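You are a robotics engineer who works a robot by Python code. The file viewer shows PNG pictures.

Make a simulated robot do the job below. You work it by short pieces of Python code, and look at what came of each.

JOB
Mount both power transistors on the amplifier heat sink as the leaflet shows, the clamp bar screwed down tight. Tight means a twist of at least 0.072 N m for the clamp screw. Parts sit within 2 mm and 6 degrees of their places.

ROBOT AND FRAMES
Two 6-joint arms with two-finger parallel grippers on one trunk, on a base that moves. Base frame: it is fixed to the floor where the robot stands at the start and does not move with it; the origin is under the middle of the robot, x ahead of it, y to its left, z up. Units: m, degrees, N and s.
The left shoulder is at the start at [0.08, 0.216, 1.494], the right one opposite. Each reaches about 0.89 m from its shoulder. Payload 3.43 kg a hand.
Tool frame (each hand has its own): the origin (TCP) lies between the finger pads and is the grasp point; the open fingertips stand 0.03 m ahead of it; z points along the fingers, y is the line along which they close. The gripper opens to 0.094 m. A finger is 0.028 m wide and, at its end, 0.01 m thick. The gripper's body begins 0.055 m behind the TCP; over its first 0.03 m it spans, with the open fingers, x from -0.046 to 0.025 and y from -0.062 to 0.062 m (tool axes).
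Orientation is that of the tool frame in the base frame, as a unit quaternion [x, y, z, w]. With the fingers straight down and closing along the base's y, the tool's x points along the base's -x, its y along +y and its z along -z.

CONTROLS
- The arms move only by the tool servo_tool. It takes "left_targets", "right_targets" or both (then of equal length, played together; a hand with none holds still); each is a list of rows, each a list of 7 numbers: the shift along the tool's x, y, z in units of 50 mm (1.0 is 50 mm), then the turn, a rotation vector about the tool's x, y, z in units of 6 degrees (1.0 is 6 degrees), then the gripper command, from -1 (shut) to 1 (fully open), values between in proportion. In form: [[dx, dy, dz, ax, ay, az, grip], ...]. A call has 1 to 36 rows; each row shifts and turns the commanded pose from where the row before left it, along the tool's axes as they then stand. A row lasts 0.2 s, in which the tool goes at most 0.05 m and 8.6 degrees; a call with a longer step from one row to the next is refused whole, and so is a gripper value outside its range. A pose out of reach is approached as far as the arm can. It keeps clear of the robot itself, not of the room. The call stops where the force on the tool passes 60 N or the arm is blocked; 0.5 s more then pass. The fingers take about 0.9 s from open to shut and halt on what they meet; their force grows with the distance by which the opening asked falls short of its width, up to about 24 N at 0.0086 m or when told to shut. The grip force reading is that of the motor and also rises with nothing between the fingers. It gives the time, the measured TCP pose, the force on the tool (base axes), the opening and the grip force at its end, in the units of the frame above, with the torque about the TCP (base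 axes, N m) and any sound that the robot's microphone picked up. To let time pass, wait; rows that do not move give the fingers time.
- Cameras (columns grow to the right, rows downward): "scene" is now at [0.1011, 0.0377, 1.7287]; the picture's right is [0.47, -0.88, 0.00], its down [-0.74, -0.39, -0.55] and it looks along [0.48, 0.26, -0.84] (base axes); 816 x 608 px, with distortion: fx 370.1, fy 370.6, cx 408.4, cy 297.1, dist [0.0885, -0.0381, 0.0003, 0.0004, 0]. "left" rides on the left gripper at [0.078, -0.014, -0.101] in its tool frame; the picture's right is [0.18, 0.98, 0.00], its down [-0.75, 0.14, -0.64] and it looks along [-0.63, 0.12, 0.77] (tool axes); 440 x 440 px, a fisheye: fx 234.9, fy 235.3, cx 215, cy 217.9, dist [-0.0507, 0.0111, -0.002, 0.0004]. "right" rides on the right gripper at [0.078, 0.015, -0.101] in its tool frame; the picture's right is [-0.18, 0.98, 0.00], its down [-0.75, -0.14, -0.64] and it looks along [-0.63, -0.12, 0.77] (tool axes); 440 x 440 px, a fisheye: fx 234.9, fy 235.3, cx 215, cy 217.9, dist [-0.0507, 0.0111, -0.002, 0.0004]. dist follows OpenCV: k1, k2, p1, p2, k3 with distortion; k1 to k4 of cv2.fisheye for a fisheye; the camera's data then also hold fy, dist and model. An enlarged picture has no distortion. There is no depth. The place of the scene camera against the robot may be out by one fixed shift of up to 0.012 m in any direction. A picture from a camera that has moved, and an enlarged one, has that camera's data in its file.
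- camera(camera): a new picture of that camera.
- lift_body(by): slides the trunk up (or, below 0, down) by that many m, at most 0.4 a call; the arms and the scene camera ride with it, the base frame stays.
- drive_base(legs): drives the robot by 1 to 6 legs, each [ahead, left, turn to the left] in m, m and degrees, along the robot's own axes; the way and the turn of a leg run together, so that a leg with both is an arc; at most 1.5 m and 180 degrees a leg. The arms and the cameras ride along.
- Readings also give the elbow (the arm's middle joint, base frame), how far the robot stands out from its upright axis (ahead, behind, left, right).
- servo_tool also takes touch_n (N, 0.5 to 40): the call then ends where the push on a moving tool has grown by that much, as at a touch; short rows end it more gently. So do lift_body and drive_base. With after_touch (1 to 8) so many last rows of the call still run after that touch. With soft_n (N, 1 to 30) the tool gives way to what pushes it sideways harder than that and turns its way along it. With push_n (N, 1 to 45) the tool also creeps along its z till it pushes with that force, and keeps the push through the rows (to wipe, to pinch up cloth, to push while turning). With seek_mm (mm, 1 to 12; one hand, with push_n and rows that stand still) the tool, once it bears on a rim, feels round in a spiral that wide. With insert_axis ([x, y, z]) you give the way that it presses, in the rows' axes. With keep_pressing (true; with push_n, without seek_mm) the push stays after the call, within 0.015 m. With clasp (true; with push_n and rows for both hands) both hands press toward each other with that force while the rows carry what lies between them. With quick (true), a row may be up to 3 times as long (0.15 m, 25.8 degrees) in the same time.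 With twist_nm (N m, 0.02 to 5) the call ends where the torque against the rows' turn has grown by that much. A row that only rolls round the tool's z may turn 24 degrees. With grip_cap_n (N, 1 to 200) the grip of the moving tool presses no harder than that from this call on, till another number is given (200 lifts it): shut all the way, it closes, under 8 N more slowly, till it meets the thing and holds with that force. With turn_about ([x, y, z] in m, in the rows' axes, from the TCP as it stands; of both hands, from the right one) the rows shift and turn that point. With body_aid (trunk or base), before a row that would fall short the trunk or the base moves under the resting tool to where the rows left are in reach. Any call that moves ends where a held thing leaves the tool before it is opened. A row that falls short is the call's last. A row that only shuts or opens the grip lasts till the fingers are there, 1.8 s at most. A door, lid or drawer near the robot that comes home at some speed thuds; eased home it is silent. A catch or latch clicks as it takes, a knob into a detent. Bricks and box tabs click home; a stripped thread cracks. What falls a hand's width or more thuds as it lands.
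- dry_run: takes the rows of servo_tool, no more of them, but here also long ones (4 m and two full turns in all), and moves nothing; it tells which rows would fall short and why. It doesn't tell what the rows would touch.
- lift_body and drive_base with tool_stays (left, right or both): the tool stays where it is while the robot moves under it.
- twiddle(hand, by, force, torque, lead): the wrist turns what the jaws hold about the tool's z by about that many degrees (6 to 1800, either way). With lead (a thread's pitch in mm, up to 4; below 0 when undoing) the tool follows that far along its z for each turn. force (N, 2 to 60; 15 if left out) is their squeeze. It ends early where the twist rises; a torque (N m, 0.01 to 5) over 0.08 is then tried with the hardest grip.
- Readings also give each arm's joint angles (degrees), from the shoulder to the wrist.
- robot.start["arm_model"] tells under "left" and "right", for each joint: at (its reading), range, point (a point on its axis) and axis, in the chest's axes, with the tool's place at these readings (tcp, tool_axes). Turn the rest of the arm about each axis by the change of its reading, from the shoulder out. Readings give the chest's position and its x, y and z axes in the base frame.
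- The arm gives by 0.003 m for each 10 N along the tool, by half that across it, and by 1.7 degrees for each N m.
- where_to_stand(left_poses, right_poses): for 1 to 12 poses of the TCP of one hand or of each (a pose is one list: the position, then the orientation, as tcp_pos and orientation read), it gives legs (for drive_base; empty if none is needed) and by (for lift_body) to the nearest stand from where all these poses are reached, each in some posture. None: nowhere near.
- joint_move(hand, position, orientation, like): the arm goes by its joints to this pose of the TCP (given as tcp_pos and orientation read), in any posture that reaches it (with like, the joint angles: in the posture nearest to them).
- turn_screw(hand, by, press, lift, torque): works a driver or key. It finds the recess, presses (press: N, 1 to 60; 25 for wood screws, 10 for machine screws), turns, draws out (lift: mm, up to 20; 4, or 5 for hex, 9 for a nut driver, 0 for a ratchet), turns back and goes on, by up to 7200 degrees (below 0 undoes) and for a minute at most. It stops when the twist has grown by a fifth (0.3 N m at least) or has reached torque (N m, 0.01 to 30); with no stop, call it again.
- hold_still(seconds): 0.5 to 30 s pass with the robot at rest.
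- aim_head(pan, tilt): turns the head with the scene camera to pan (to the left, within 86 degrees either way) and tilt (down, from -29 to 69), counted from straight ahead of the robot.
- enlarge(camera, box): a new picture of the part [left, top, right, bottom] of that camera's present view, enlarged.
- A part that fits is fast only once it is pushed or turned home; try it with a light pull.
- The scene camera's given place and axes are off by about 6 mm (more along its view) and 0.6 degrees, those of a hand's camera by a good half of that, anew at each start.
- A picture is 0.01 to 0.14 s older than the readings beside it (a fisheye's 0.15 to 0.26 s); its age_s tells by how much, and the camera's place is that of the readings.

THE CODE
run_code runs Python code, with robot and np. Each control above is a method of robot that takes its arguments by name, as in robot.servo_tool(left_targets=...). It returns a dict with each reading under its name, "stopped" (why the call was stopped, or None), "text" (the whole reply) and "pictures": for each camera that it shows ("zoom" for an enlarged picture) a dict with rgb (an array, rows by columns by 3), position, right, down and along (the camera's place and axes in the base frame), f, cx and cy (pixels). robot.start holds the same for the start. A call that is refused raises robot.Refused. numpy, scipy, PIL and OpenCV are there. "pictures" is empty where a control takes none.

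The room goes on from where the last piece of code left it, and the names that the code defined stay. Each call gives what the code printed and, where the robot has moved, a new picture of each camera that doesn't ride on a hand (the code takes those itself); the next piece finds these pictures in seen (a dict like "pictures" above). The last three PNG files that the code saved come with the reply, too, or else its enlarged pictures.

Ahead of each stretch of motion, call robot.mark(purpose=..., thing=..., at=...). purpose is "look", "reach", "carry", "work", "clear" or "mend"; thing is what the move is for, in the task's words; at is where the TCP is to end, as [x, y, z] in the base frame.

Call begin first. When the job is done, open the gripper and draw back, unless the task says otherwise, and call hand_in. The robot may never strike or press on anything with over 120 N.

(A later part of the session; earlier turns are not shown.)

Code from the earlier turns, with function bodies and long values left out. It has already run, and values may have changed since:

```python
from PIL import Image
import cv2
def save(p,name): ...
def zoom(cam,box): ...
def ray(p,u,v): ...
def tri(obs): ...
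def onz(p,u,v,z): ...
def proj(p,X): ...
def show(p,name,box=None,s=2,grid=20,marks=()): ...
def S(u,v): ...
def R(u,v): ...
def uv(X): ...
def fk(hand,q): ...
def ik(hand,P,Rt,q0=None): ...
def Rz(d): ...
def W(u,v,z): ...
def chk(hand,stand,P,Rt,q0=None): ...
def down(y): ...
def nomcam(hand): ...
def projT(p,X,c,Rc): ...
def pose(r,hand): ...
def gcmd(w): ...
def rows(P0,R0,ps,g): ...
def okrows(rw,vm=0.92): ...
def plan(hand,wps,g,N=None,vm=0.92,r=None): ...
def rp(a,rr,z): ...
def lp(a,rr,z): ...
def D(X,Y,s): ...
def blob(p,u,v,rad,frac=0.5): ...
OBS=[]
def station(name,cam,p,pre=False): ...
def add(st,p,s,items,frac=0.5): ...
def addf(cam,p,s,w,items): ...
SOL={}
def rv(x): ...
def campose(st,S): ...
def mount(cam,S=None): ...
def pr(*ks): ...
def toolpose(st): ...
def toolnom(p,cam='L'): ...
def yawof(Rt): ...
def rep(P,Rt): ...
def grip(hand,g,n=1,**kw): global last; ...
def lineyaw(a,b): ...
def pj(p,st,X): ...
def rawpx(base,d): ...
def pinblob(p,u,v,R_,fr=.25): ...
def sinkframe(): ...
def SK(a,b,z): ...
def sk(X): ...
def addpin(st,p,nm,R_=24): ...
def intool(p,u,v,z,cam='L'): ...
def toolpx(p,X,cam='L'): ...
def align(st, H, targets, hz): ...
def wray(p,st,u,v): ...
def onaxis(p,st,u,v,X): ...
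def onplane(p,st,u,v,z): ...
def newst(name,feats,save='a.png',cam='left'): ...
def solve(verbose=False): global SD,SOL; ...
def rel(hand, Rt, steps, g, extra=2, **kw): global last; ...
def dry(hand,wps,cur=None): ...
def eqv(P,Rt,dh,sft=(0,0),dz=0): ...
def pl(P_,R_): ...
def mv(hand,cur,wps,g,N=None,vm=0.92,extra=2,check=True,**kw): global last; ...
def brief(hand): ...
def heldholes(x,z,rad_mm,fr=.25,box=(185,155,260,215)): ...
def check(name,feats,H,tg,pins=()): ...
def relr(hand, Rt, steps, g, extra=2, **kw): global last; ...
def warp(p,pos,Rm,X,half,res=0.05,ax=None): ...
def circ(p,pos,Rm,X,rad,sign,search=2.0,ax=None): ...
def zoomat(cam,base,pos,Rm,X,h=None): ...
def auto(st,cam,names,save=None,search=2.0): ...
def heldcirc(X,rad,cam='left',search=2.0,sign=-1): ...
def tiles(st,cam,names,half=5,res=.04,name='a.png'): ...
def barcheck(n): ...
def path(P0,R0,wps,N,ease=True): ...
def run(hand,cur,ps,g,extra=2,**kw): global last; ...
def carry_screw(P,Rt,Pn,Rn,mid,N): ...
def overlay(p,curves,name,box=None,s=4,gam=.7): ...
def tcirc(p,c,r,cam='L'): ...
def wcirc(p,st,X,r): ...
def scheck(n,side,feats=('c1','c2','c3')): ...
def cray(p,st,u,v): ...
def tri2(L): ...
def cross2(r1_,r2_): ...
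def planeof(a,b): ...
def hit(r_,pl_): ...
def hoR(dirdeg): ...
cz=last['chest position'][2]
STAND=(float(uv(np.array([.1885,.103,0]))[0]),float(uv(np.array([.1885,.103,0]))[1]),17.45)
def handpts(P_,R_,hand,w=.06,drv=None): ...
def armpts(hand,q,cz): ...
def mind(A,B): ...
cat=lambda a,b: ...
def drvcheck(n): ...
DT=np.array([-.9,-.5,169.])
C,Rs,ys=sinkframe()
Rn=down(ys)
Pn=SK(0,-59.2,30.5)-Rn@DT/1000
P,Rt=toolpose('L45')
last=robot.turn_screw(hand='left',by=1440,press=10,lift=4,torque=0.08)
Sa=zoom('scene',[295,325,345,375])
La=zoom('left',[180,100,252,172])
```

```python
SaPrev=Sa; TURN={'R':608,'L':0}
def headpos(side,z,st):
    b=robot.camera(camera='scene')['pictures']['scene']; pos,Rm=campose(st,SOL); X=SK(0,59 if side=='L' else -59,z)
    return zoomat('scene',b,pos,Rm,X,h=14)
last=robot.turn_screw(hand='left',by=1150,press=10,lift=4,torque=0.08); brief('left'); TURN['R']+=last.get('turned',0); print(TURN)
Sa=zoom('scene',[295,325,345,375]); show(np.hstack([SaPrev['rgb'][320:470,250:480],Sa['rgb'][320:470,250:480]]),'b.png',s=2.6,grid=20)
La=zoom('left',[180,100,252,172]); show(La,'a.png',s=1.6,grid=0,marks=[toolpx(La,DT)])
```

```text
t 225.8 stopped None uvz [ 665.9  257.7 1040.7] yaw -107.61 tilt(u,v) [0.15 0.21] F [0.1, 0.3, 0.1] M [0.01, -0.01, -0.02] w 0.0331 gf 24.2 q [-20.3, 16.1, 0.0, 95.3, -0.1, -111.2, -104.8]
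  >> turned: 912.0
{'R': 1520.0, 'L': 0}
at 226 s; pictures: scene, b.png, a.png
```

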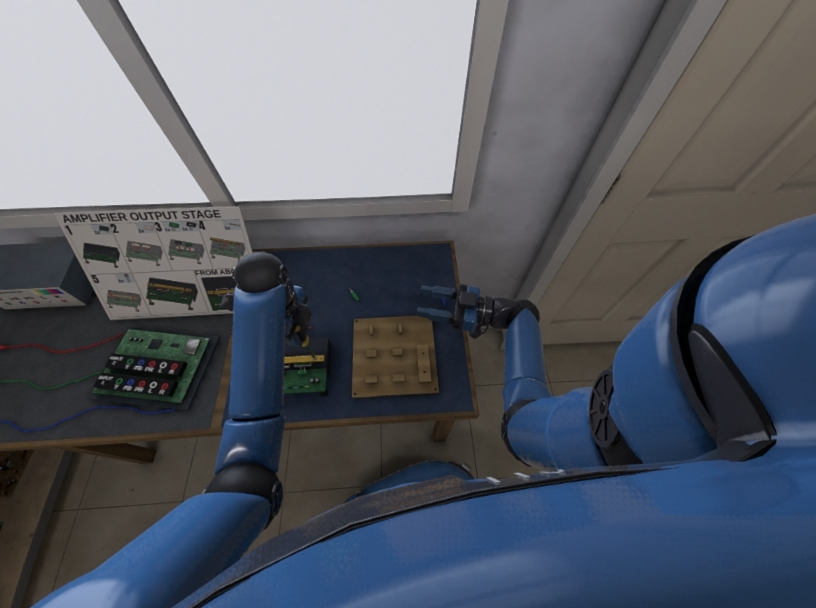

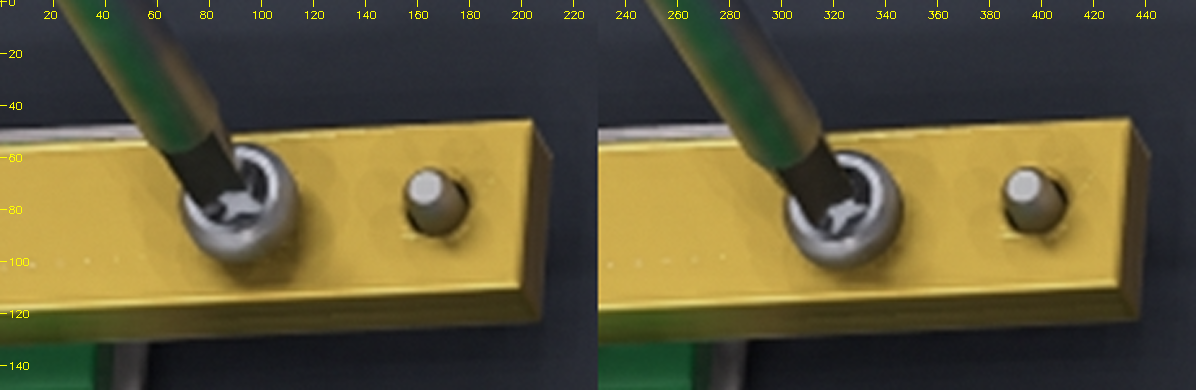

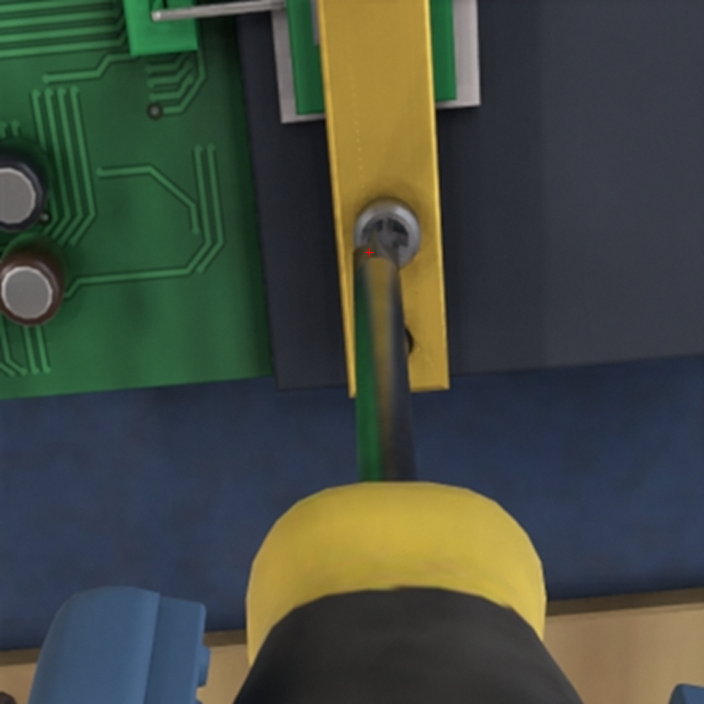

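```python
b=robot.camera(camera='right')['pictures']['right']; station('R6','R',b); pos,Rm=campose('R6',SOL)
def sideview(X,half=16,res=.04,name='a.png',zs=(16,20,24)):
    b=robot.camera(camera='right')['pictures']['right']; p=zoomat('right',b,pos6,Rm6,X,h=16)
    d=X-pos6; d/=np.linalg.norm(d); e1=np.cross(d,[0,0,1.]); e1/=np.linalg.norm(e1); e2=np.array([0,0,-1.])
    im,_=warp(p,pos6,Rm6,X,half,res,(e1,e2)); im=(255*(im/255.)**.7).astype(np.uint8).copy(); c=im.shape[0]//2
    for k in range(-half,half+1): cv2.line(im,(0,c+int(k/res)),(12 if k%5==0 else 6,c+int(k/res)),(255,255,0),1)
    if name: Image.fromarray(im).save(name)
    return im
pos6,Rm6=pos,Rm; print(uv(pos6))
imR=sideview(SK(0,-59,18),name=None); imL=sideview(SK(0,59,18),name=None); Image.fromarray(np.hstack([imL,imR])).save('a.png')
```

```text
[ 0.6829 -0.1327  0.912 ]
at 226 s; pictures: a.png
```

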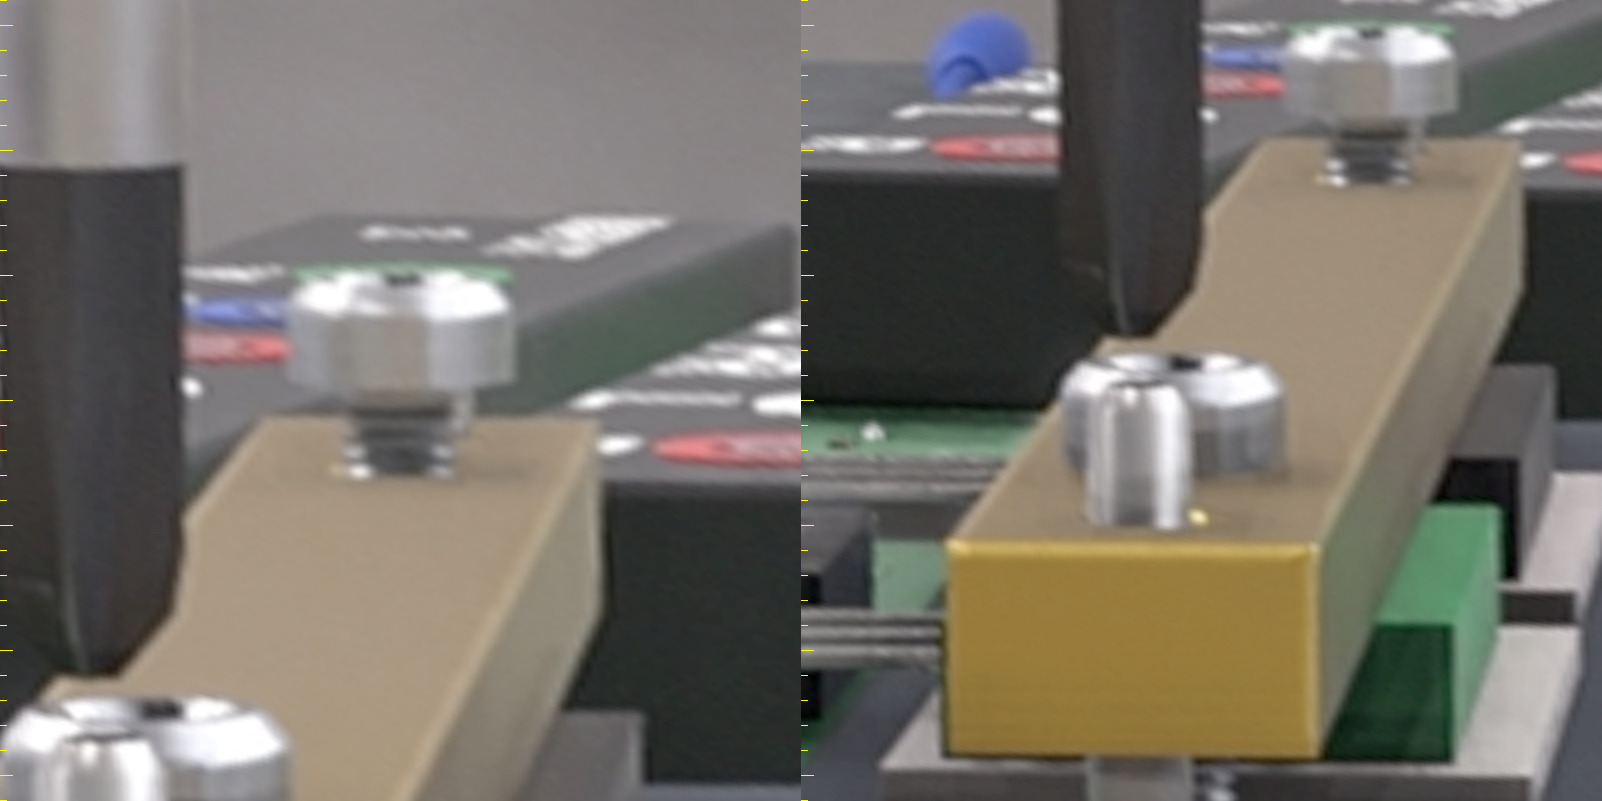

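```python
b=newst('L46',['c3','c4','c2','c1'],None); solve(); P,Rt=toolpose('L46'); print(rep(P,Rt),'tip by old model',sk(P+Rt@DT/1000))
La=zoom('left',[180,100,252,172])
# side view: offsets from the right screw head
pSide=zoomat('right',robot.camera(camera='right')['pictures']['right'],pos6,Rm6,SK(0,-59,18),h=16)
X=SK(0,-59,18); d=X-pos6; d/=np.linalg.norm(d); e1=np.cross(d,[0,0,1.]); e1/=np.linalg.norm(e1)
tipS=SK(0,-59.1,20.8)+e1*(1130-1172)*.00004+np.array([0,0,(366-335)*.00004]); print(sk(tipS))
ov=[(tcirc(La,DT+[0,0,-16+3],3),(255,0,0)),(wcirc(La,'L46',SK(0,-59.1,20.8),3.6),(0,255,0))]
overlay(La,ov,'a.png',[170,100,300,230],s=6)
print('in tool',Rt.T@(tipS-P)*1000)
```

```text
rms 0.48 bad []
uvz [ 664.   256.2 1038.2] yaw -107.32 tilt(u,v) [0.2  0.07] tip by old model [ -2.5185 -59.8785  22.8217]
[ -1.6754 -59.2239  22.04  ]
in tool [ -0.0453   0.1348 169.7854]
at 226 s; pictures: a.png
```

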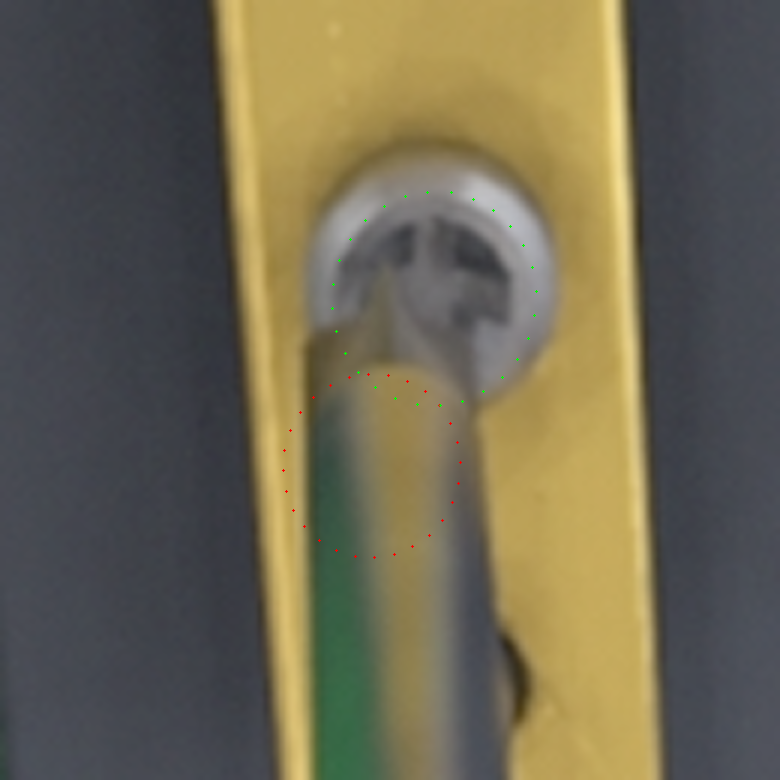

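```python
DT=np.array([0,.15,170.]); Rn=down(ys-10)
Pn=SK(0.1,58.8,24.2+5)-Rn@DT/1000
robot.mark(purpose='carry',thing='screwdriver',at=Pn.tolist())
mv('left',(P,Rt),[(P+W(.001,.004,.006),Rz(8)@Rt),(SK(0,0,201.5),down(-60)),(Pn+W(0,-.012,.002),down(ys-20)),(Pn,Rn)],-1,N=15)
b=newst('L47',['c1','c2','c3','c4'],None); solve(); P,Rt=toolpose('L47'); print(rep(P,Rt),'tip',sk(P+Rt@DT/1000))
La=zoom('left',[180,100,252,172]); overlay(La,[(tcirc(La,DT+[0,0,-16],3),(255,0,0)),(wcirc(La,'L47',SK(0,59,24.2),3.6),(0,255,0))],'a.png',[150,80,320,250],s=4)
Image.fromarray(sideview(SK(0,59,22),name=None)).save('b.png')
```

```text
t 229.3 stopped None uvz [ 672.1  375.  1045.4] yaw -11.95 tilt(u,v) [-0.31  0.19] F [-0.1, 0.4, -0.6] M [0.0, -0.03, -0.03] w 0.0331 gf 24.3 q [-5.5, 19.3, 0.0, 91.9, -0.3, -111.5, -24.0]
rms 0.48 bad []
uvz [ 671.3  375.  1046.1] yaw -11.57 tilt(u,v) [-0.28  0.1 ] tip [ 0.401  59.9617 29.6549]
at 229 s; pictures: scene, a.png, b.png
```

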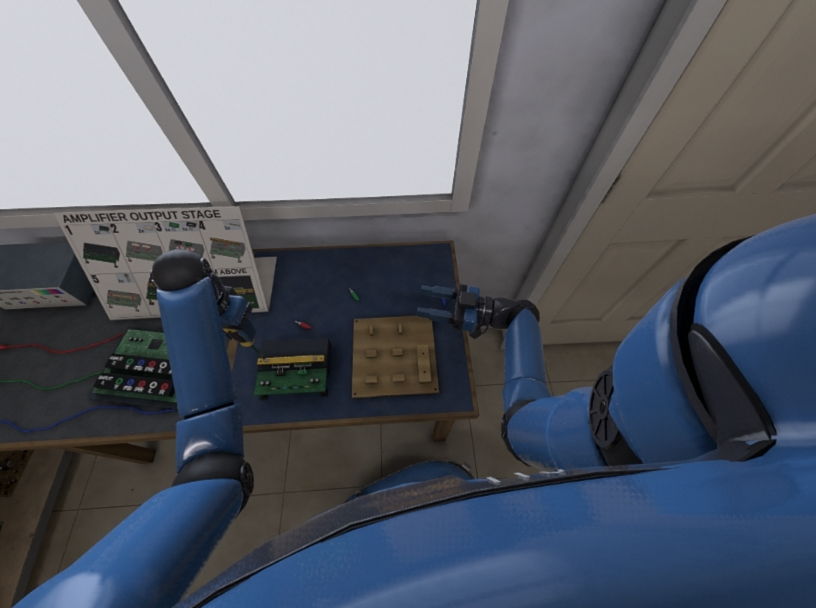

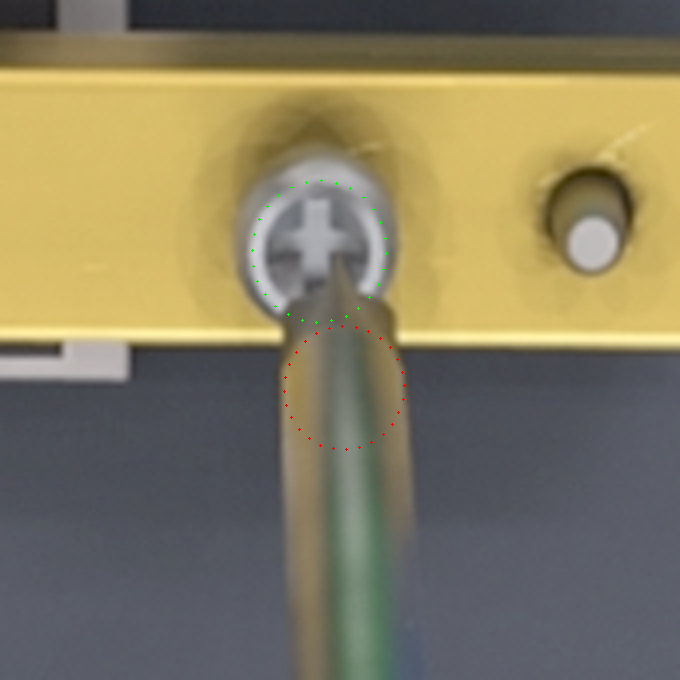

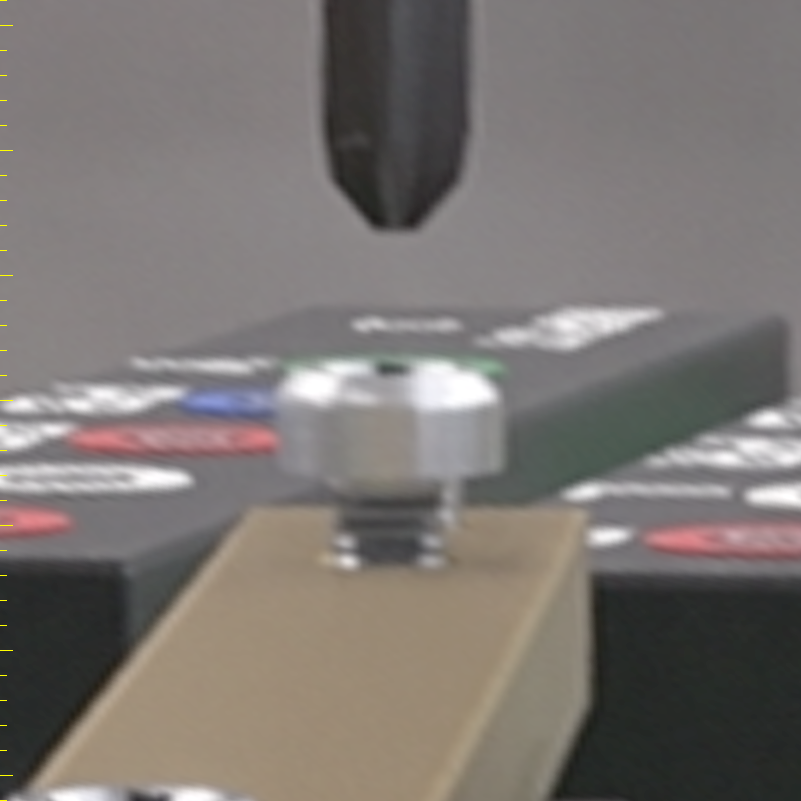

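```python
robot.mark(purpose='work',thing='clamp screw',at=(P+[0,0,-.011]).tolist())
last=robot.turn_screw(hand='left',by=2200,press=10,lift=4,torque=0.12); brief('left'); TURN['L']+=last.get('turned',0); print(TURN)
Image.fromarray(np.hstack([sideview(SK(0,59,20),half=12,name=None),sideview(SK(0,-59,16),half=12,name=None)])).save('b.png')
```

```text
t 286.6 stopped None uvz [ 670.9  374.  1042. ] yaw -120.94 tilt(u,v) [-0.09  0.21] F [0.4, -0.2, -0.7] M [-0.01, 0.04, 0.04] w 0.0331 gf 23.6 q [-5.6, 18.6, 0.0, 92.1, -0.3, -110.6, -132.9]
  >> turned: 393.0
{'R': 1520.0, 'L': 393.0}
at 287 s; pictures: scene, b.png
```

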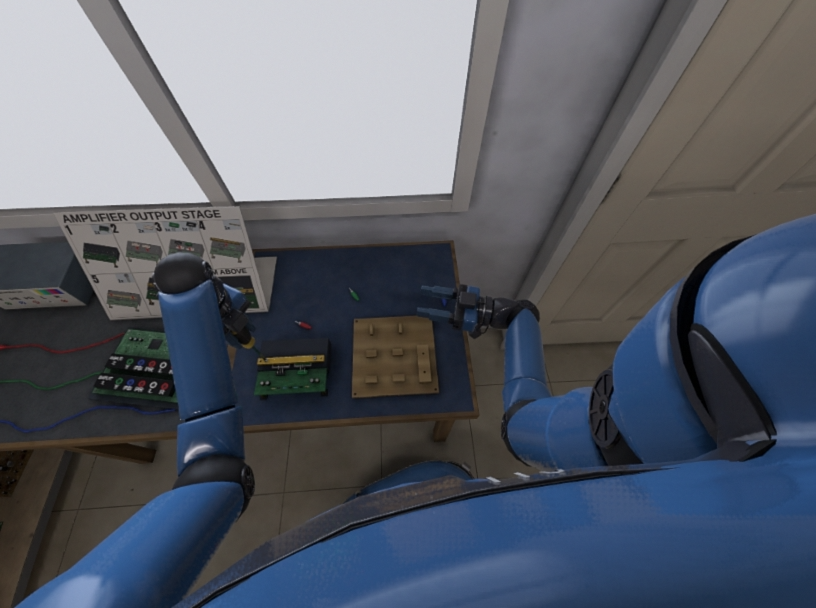

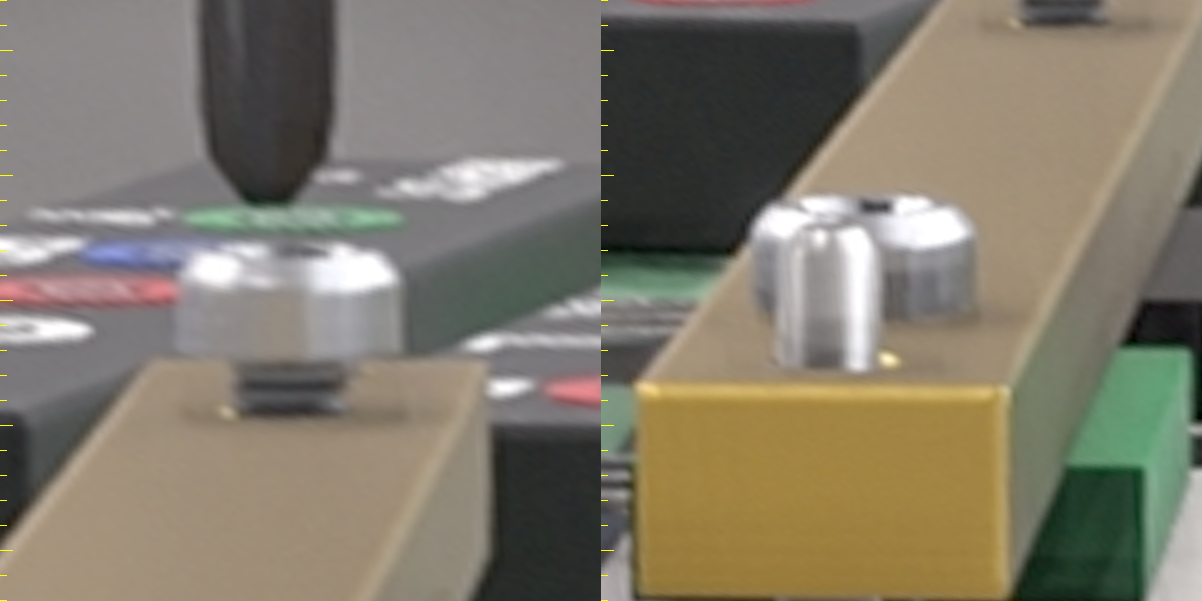

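```python
last=robot.turn_screw(hand='left',by=1500,press=10,lift=4,torque=0.12); brief('left'); TURN['L']+=last.get('turned',0); print(TURN)
Image.fromarray(np.hstack([sideview(SK(0,59,20),half=12,name=None),sideview(SK(0,-59,16),half=12,name=None)])).save('b.png')
```

```text
t 337.9 stopped None uvz [ 671.4  374.  1039. ] yaw -100.47 tilt(u,v) [-0.26 -0.02] F [-0.5, -0.3, -1.0] M [0.0, -0.02, 0.0] w 0.0326 gf 23.6 q [-5.5, 18.8, 0.0, 91.4, -0.2, -110.4, -112.5]
  >> turned: 913.0
{'R': 1520.0, 'L': 1306.0}
at 338 s; pictures: scene, b.png
```

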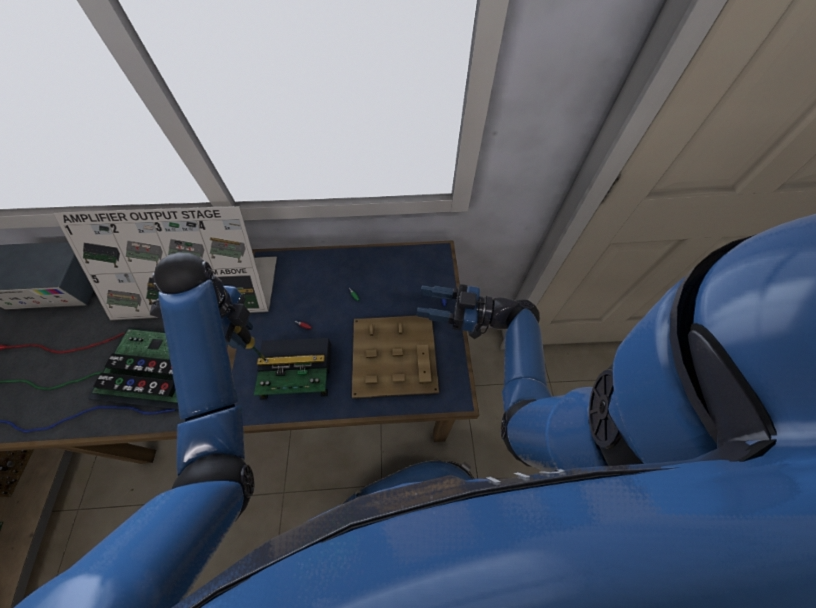

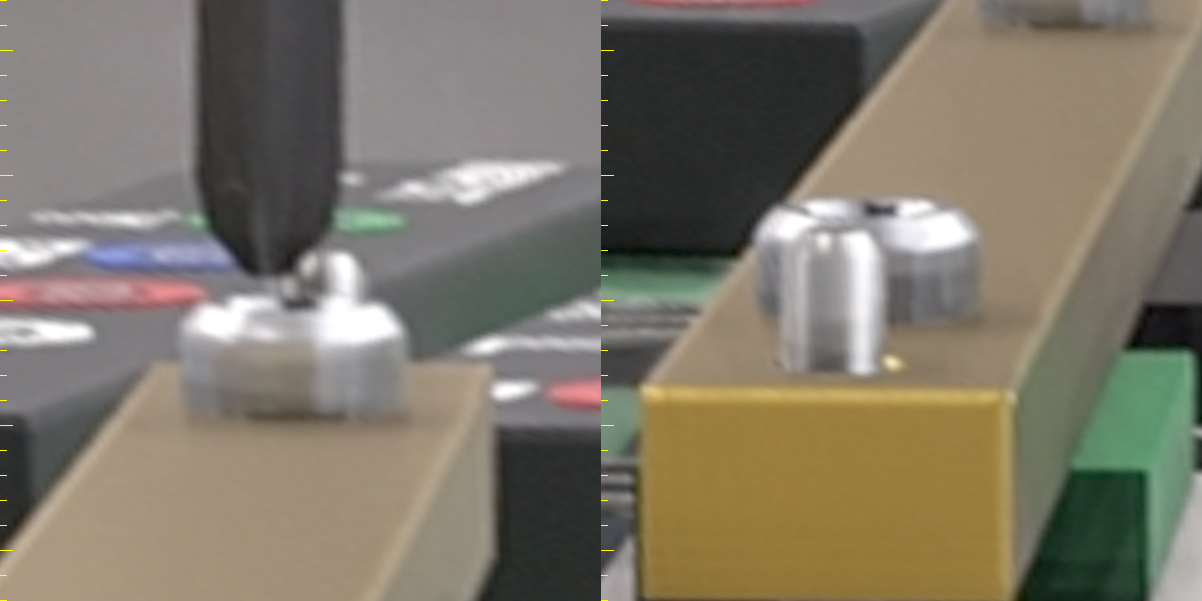

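```python
b=newst('L48',['c1','c2','c3','c4'],None); solve(); P,Rt=toolpose('L48'); print(rep(P,Rt),'tip',sk(P+Rt@DT/1000))
La=zoom('left',[180,100,252,172]); overlay(La,[(tcirc(La,DT+[0,0,-16],3),(255,0,0)),(wcirc(La,'L48',SK(0,59,20.8),3.6),(0,255,0))],'a.png',[150,80,320,250],s=4)
Lb=zoom('left',[160,105,290,270]); show(Lb,'b.png',s=2.4,grid=40,marks=[toolpx(Lb,np.array([0,0,s])) for s in (-20,0,20,40,70,100,153,169)])
```

```text
rms 0.48 bad []
uvz [ 670.3  374.4 1039.5] yaw -100.61 tilt(u,v) [-0.33 -0.04] tip [-0.6306 58.7454 23.1039]
at 338 s; pictures: a.png, b.png
```

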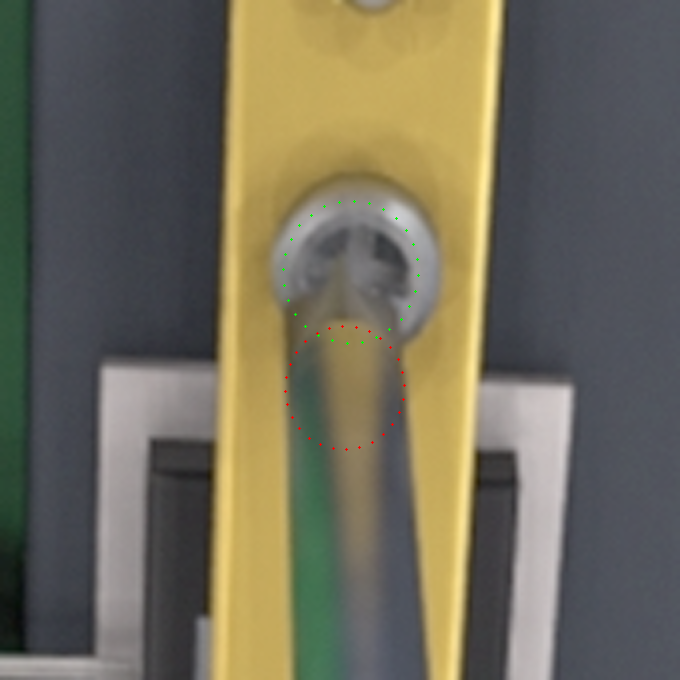

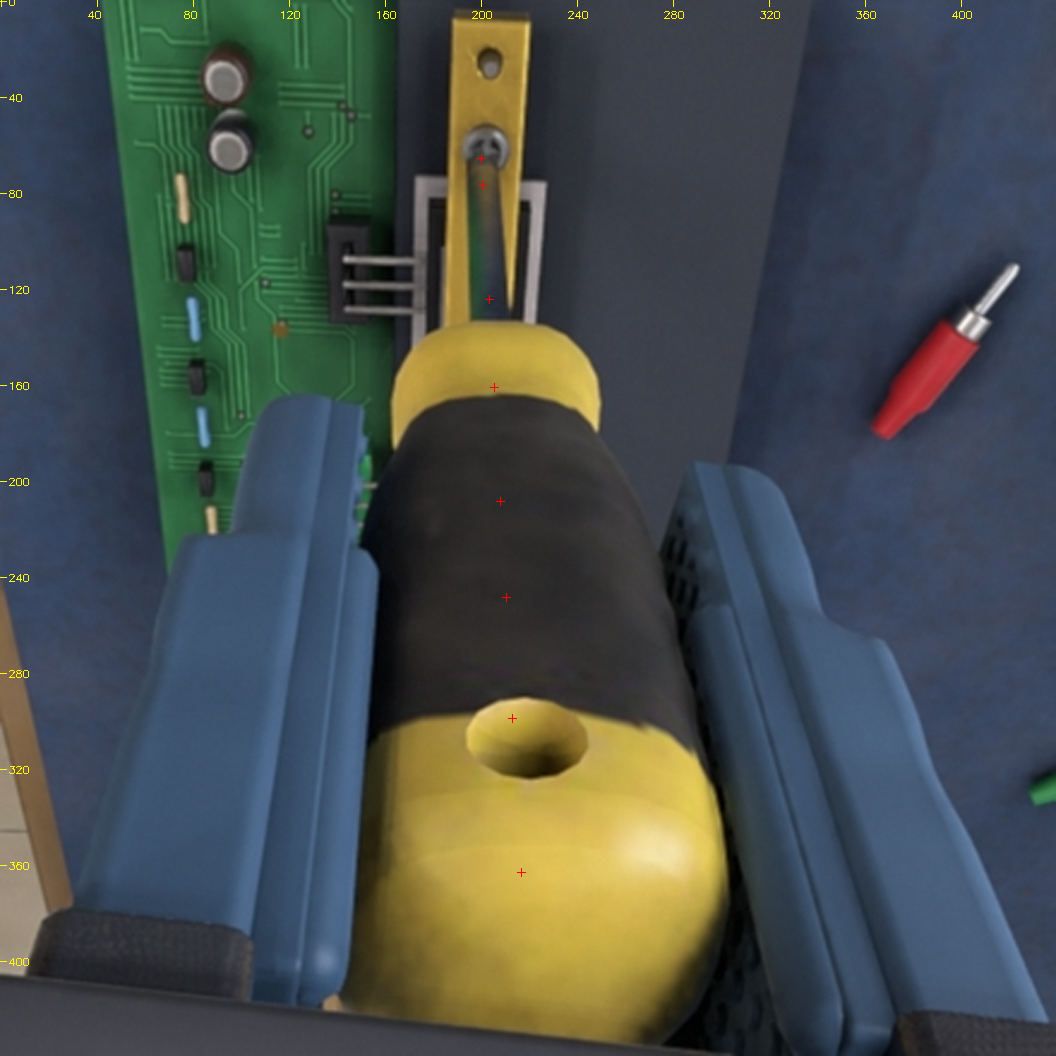

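```python
last=robot.turn_screw(hand='left',by=600,press=10,lift=4,torque=0.12); print(last['text']); TURN['L']+=last.get('turned',0); print(TURN)
Image.fromarray(np.hstack([sideview(SK(0,59,20),half=12,name=None),sideview(SK(0,-59,16),half=12,name=None)])).save('b.png')
```

```text
time: 367.7
left_tcp_pos: [0.5468, 0.5408, 1.0327]
left_orientation: [0.446, 0.895, 0.001, -0.003]
left_wrist_force: [0.0, 0.5, 0.9]
left_moment: [0.02, 0.11, 0.01]
left_gripper_width: 0.0326
left_grip_force: 23.6
left_joint angles: [-5.6, 18.5, 0.0, 90.7, -0.3, -109.3, -80.3]
left_elbow: [0.2679, 0.3952, 1.1666]
right_tcp_pos: [0.7132, 0.1577, 0.9888]
right_orientation: [-0.502, 0.498, 0.503, 0.498]
right_wrist_force: [0.6, 0.9, 0.4]
right_moment: [0.0, 0.02, 0.0]
right_gripper_width: 0.0476
right_grip_force: 0.1
right_joint angles: [35.1, 3.9, 0.0, 64.4, 89.1, -92.5, -111.7]
right_elbow: [0.4337, -0.0353, 1.141]
trunk travel left (down, up): [-0.833, 0.007]
robot x, y, heading: [0.1832, 0.1049, 33.1]
stands out: [0.59, 0.406, 0.382, 0.471]
chest position: [0.1879, 0.1038, 1.5015]
chest axes: [[0.8392, 0.5438, -0.0005], [-0.5438, 0.8392, -0.0001], [0.0004, 0.0004, 1.0]]
head pan, tilt: [-22.0, 59.9]
turned: 520.0
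stopped: the twist has grown
{'R': 1520.0, 'L': 1826.0}
at 368 s; pictures: scene, b.png
```

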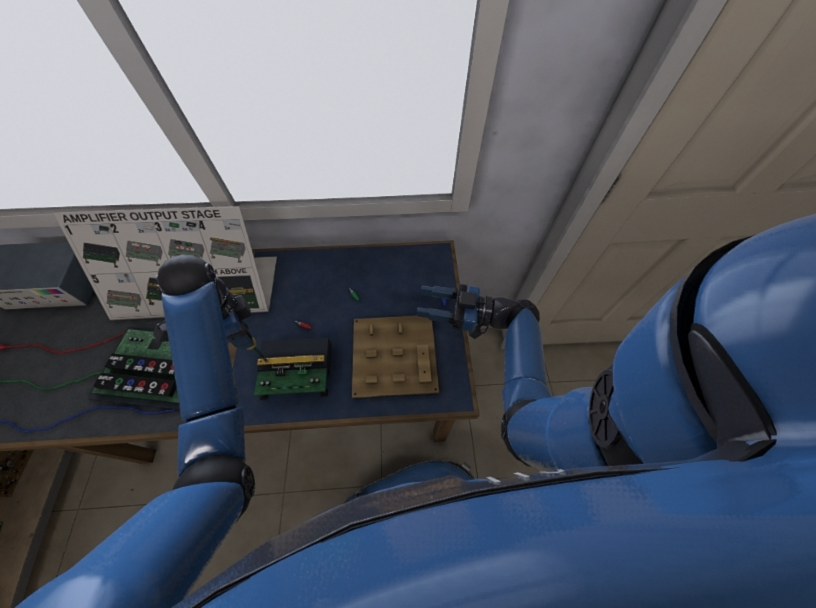

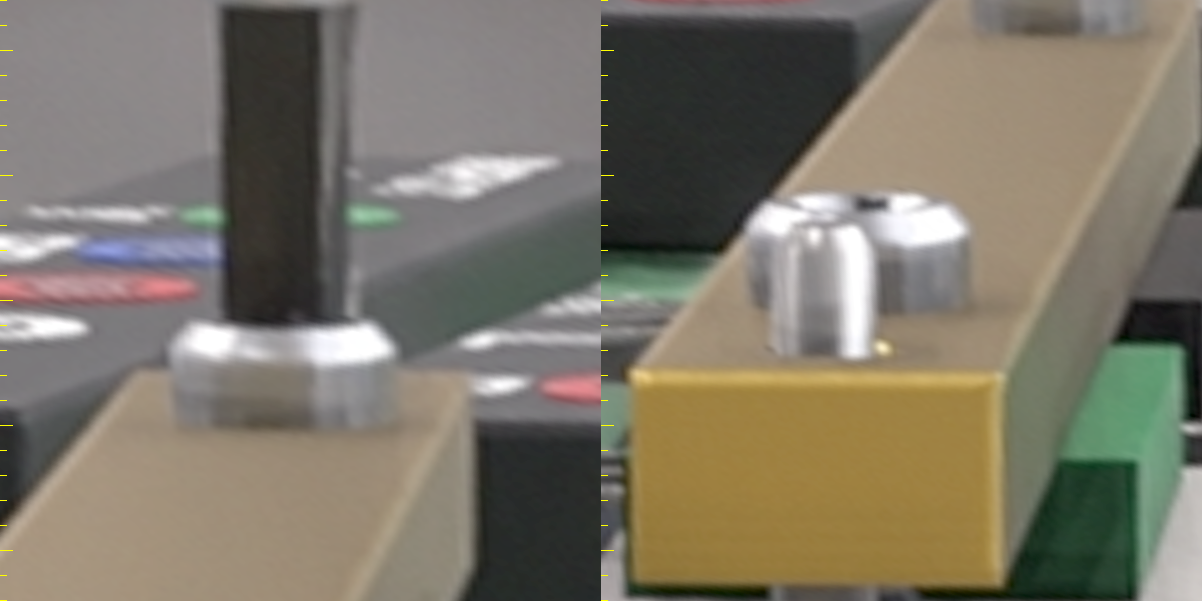

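```python
b=newst('L49',['c1','c2','c3','c4'],None); solve(); P,Rt=toolpose('L49'); print(rep(P,Rt),'tip',sk(P+Rt@DT/1000))
Rn=down(ys-10); Pn=SK(0.1,-59.1,20.8+5)-Rn@DT/1000
robot.mark(purpose='carry',thing='screwdriver',at=Pn.tolist())
pre=[(P+[0,0,.004],Rt),(P+[0,0,.011],Rt)]
ps=pre+path(*pre[-1],[(SK(0,20,200),down(-48)),(Pn+W(0,.012,.003),down(ys-16)),(Pn,Rn)],10,'out')
run('left',(P,Rt),ps,-1)
b=newst('L50',['c1','c2','c3','c4'],None); solve(); P,Rt=toolpose('L50'); print(rep(P,Rt),'tip',sk(P+Rt@DT/1000))
La=zoom('left',[180,100,252,172]); overlay(La,[(tcirc(La,DT+[0,0,-16],3),(255,0,0)),(wcirc(La,'L50',SK(0,-59.1,20.8),3.6),(0,255,0))],'a.png',[150,80,320,250],s=4)
Image.fromarray(sideview(SK(0,-59,18),name=None)).save('b.png')
```

```text
rms 0.49 bad []
uvz [ 670.8  373.8 1033.3] yaw -68.05 tilt(u,v) [-0.15  0.1 ] tip [ 0.3415 58.7241 16.8867]
t 370.6 stopped None uvz [ 667.   257.3 1041.6] yaw -12.18 tilt(u,v) [0.25 0.06] F [-0.4, -1.2, 0.5] M [-0.02, -0.03, -0.04] w 0.0326 gf 23.8 q [-20.3, 16.3, 0.0, 95.3, -0.1, -111.5, -9.4]
rms 0.49 bad []
uvz [ 666.   256.3 1041.3] yaw -11.74 tilt(u,v) [0.31 0.03] tip [  0.5661 -58.965   24.9125]
at 371 s; pictures: scene, a.png, b.png
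```

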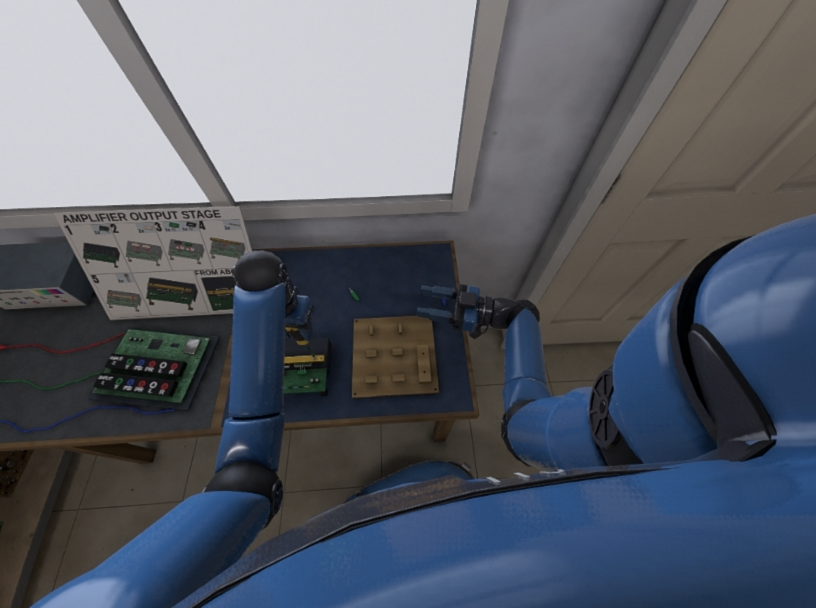

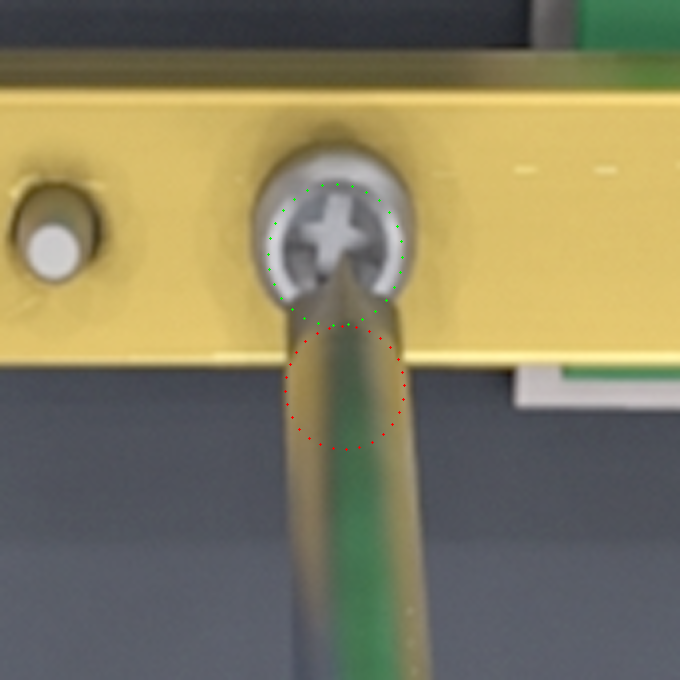

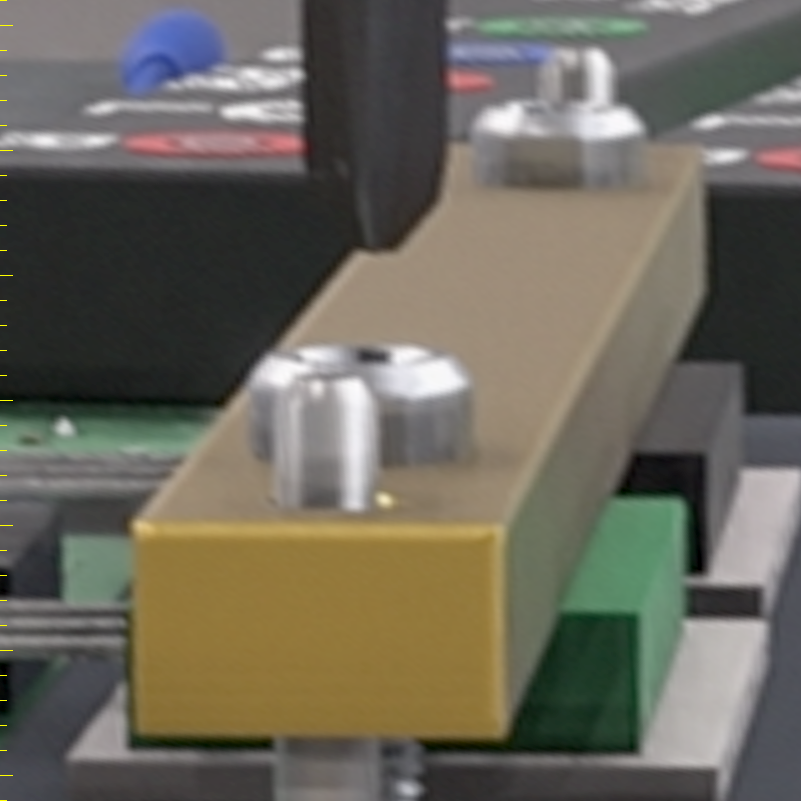

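```python
robot.mark(purpose='work',thing='second clamp screw',at=(P+[0,0,-.008]).tolist())
last=robot.turn_screw(hand='left',by=750,press=10,lift=4,torque=0.12); print(last['text']); TURN['R']+=last.get('turned',0); print(TURN)
Image.fromarray(sideview(SK(0,-59,18),name=None)).save('b.png')
```

```text
time: 420.2
left_tcp_pos: [0.5741, 0.4246, 1.0334]
left_orientation: [-0.104, 0.995, 0.003, 0.001]
left_wrist_force: [0.5, 0.4, 0.2]
left_moment: [0.03, 0.02, 0.02]
left_gripper_width: 0.0326
left_grip_force: 24.2
left_joint angles: [-20.5, 16.2, 0.0, 94.1, -0.3, -110.2, -0.6]
left_elbow: [0.2692, 0.3574, 1.1626]
right_tcp_pos: [0.7131, 0.1575, 0.9889]
right_orientation: [0.502, -0.498, -0.502, -0.498]
right_wrist_force: [0.3, -0.5, -0.2]
right_moment: [0.01, 0.02, 0.03]
right_gripper_width: 0.0476
right_grip_force: 0.2
right_joint angles: [35.1, 3.9, 0.0, 64.4, 89.1, -92.5, -111.7]
right_elbow: [0.4337, -0.0353, 1.141]
trunk travel left (down, up): [-0.833, 0.007]
robot x, y, heading: [0.1832, 0.1049, 33.1]
stands out: [0.548, 0.406, 0.382, 0.471]
chest position: [0.1877, 0.1035, 1.5015]
chest axes: [[0.8392, 0.5438, -0.0003], [-0.5438, 0.8392, 0.0], [0.0003, 0.0002, 1.0]]
head pan, tilt: [-22.0, 59.9]
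turned: 230.0
stopped: the twist has grown
{'R': 1750.0, 'L': 1826.0}
at 420 s; pictures: scene, b.png
```

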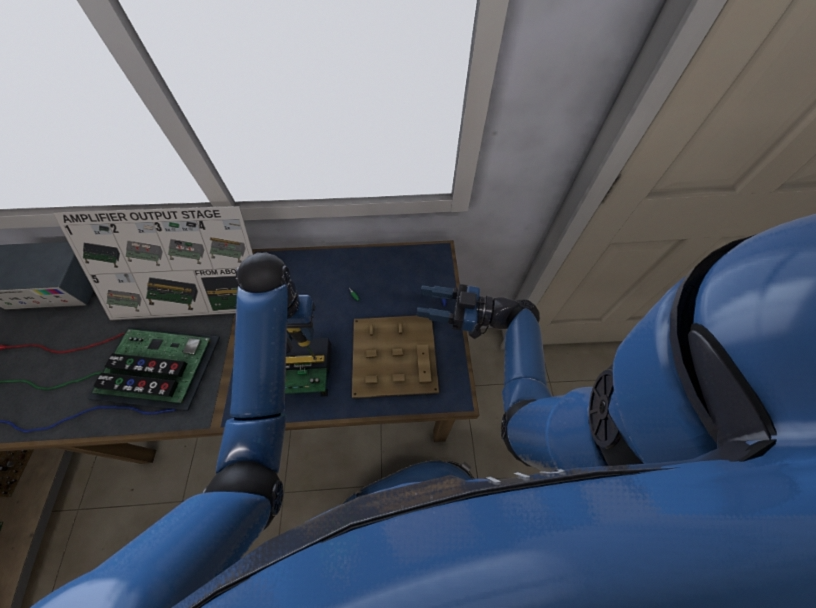

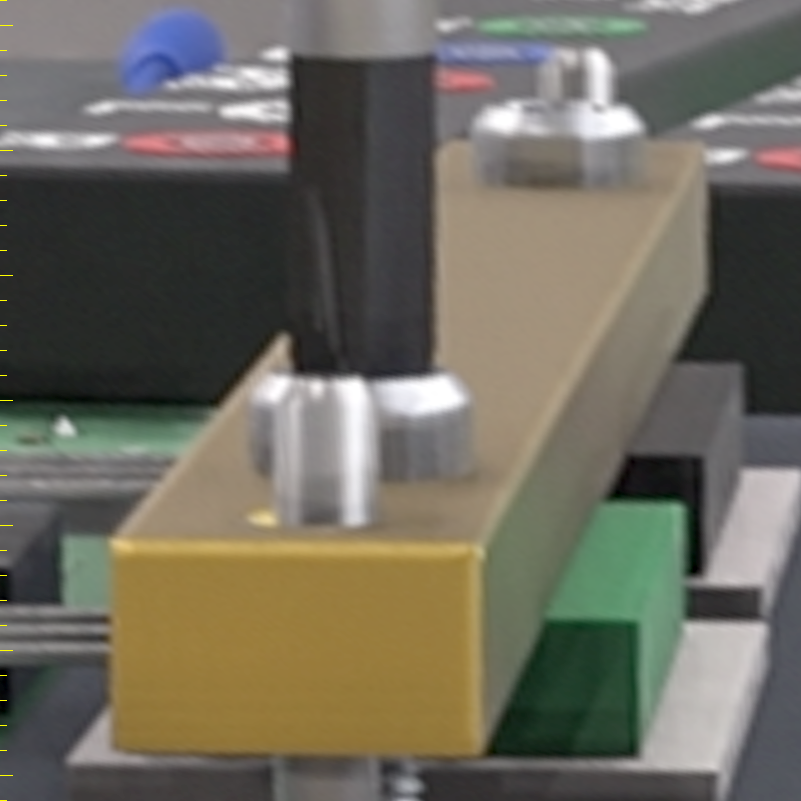

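```python
def meanM(n=6):
    return None
y0=yawof(pose(last,'left')[1]); S_before=zoom('left',[180,100,252,172])
last=robot.servo_tool(left_targets=[[0,0,0,0,0,0,-1]]*3+[[0,0,0,0,0,.5,-1]]*14,push_n=10,twist_nm=0.12,keep_pressing=True); brief('left'); print('rolled',y0-yawof(pose(last,'left')[1]))
last=robot.hold_still(seconds=1.0); brief('left')
Image.fromarray(sideview(SK(0,-59,18),name=None)).save('b.png')
```

```text
t 422.0 stopped stopped in row 6 (left hand): the torque grew by the amount asked; the commanded pose is now the measured one uvz [ 668.1  253.9 1034.3] yaw -9.43 tilt(u,v) [-0.24  0.52] F [-1.4, -0.2, 1.4] M [-0.05, 0.12, 0.04] w 0.0326 gf 24.1 q [-20.7, 16.6, 0.0, 93.6, -0.6, -110.5, -6.2]
  >> stopped in row 6 (left hand): the torque grew by the amount asked; the commanded pose is now the measured one
rolled 5.862092002014881
t 423.1 stopped None uvz [ 667.7  253.8 1034.3] yaw -9.43 tilt(u,v) [-0.12  0.5 ] F [-0.9, -0.3, 0.5] M [-0.01, 0.13, 0.04] w 0.0326 gf 23.8 q [-20.7, 16.4, 0.0, 93.7, -0.6, -110.3, -6.3]
at 423 s; pictures: scene, b.png
```

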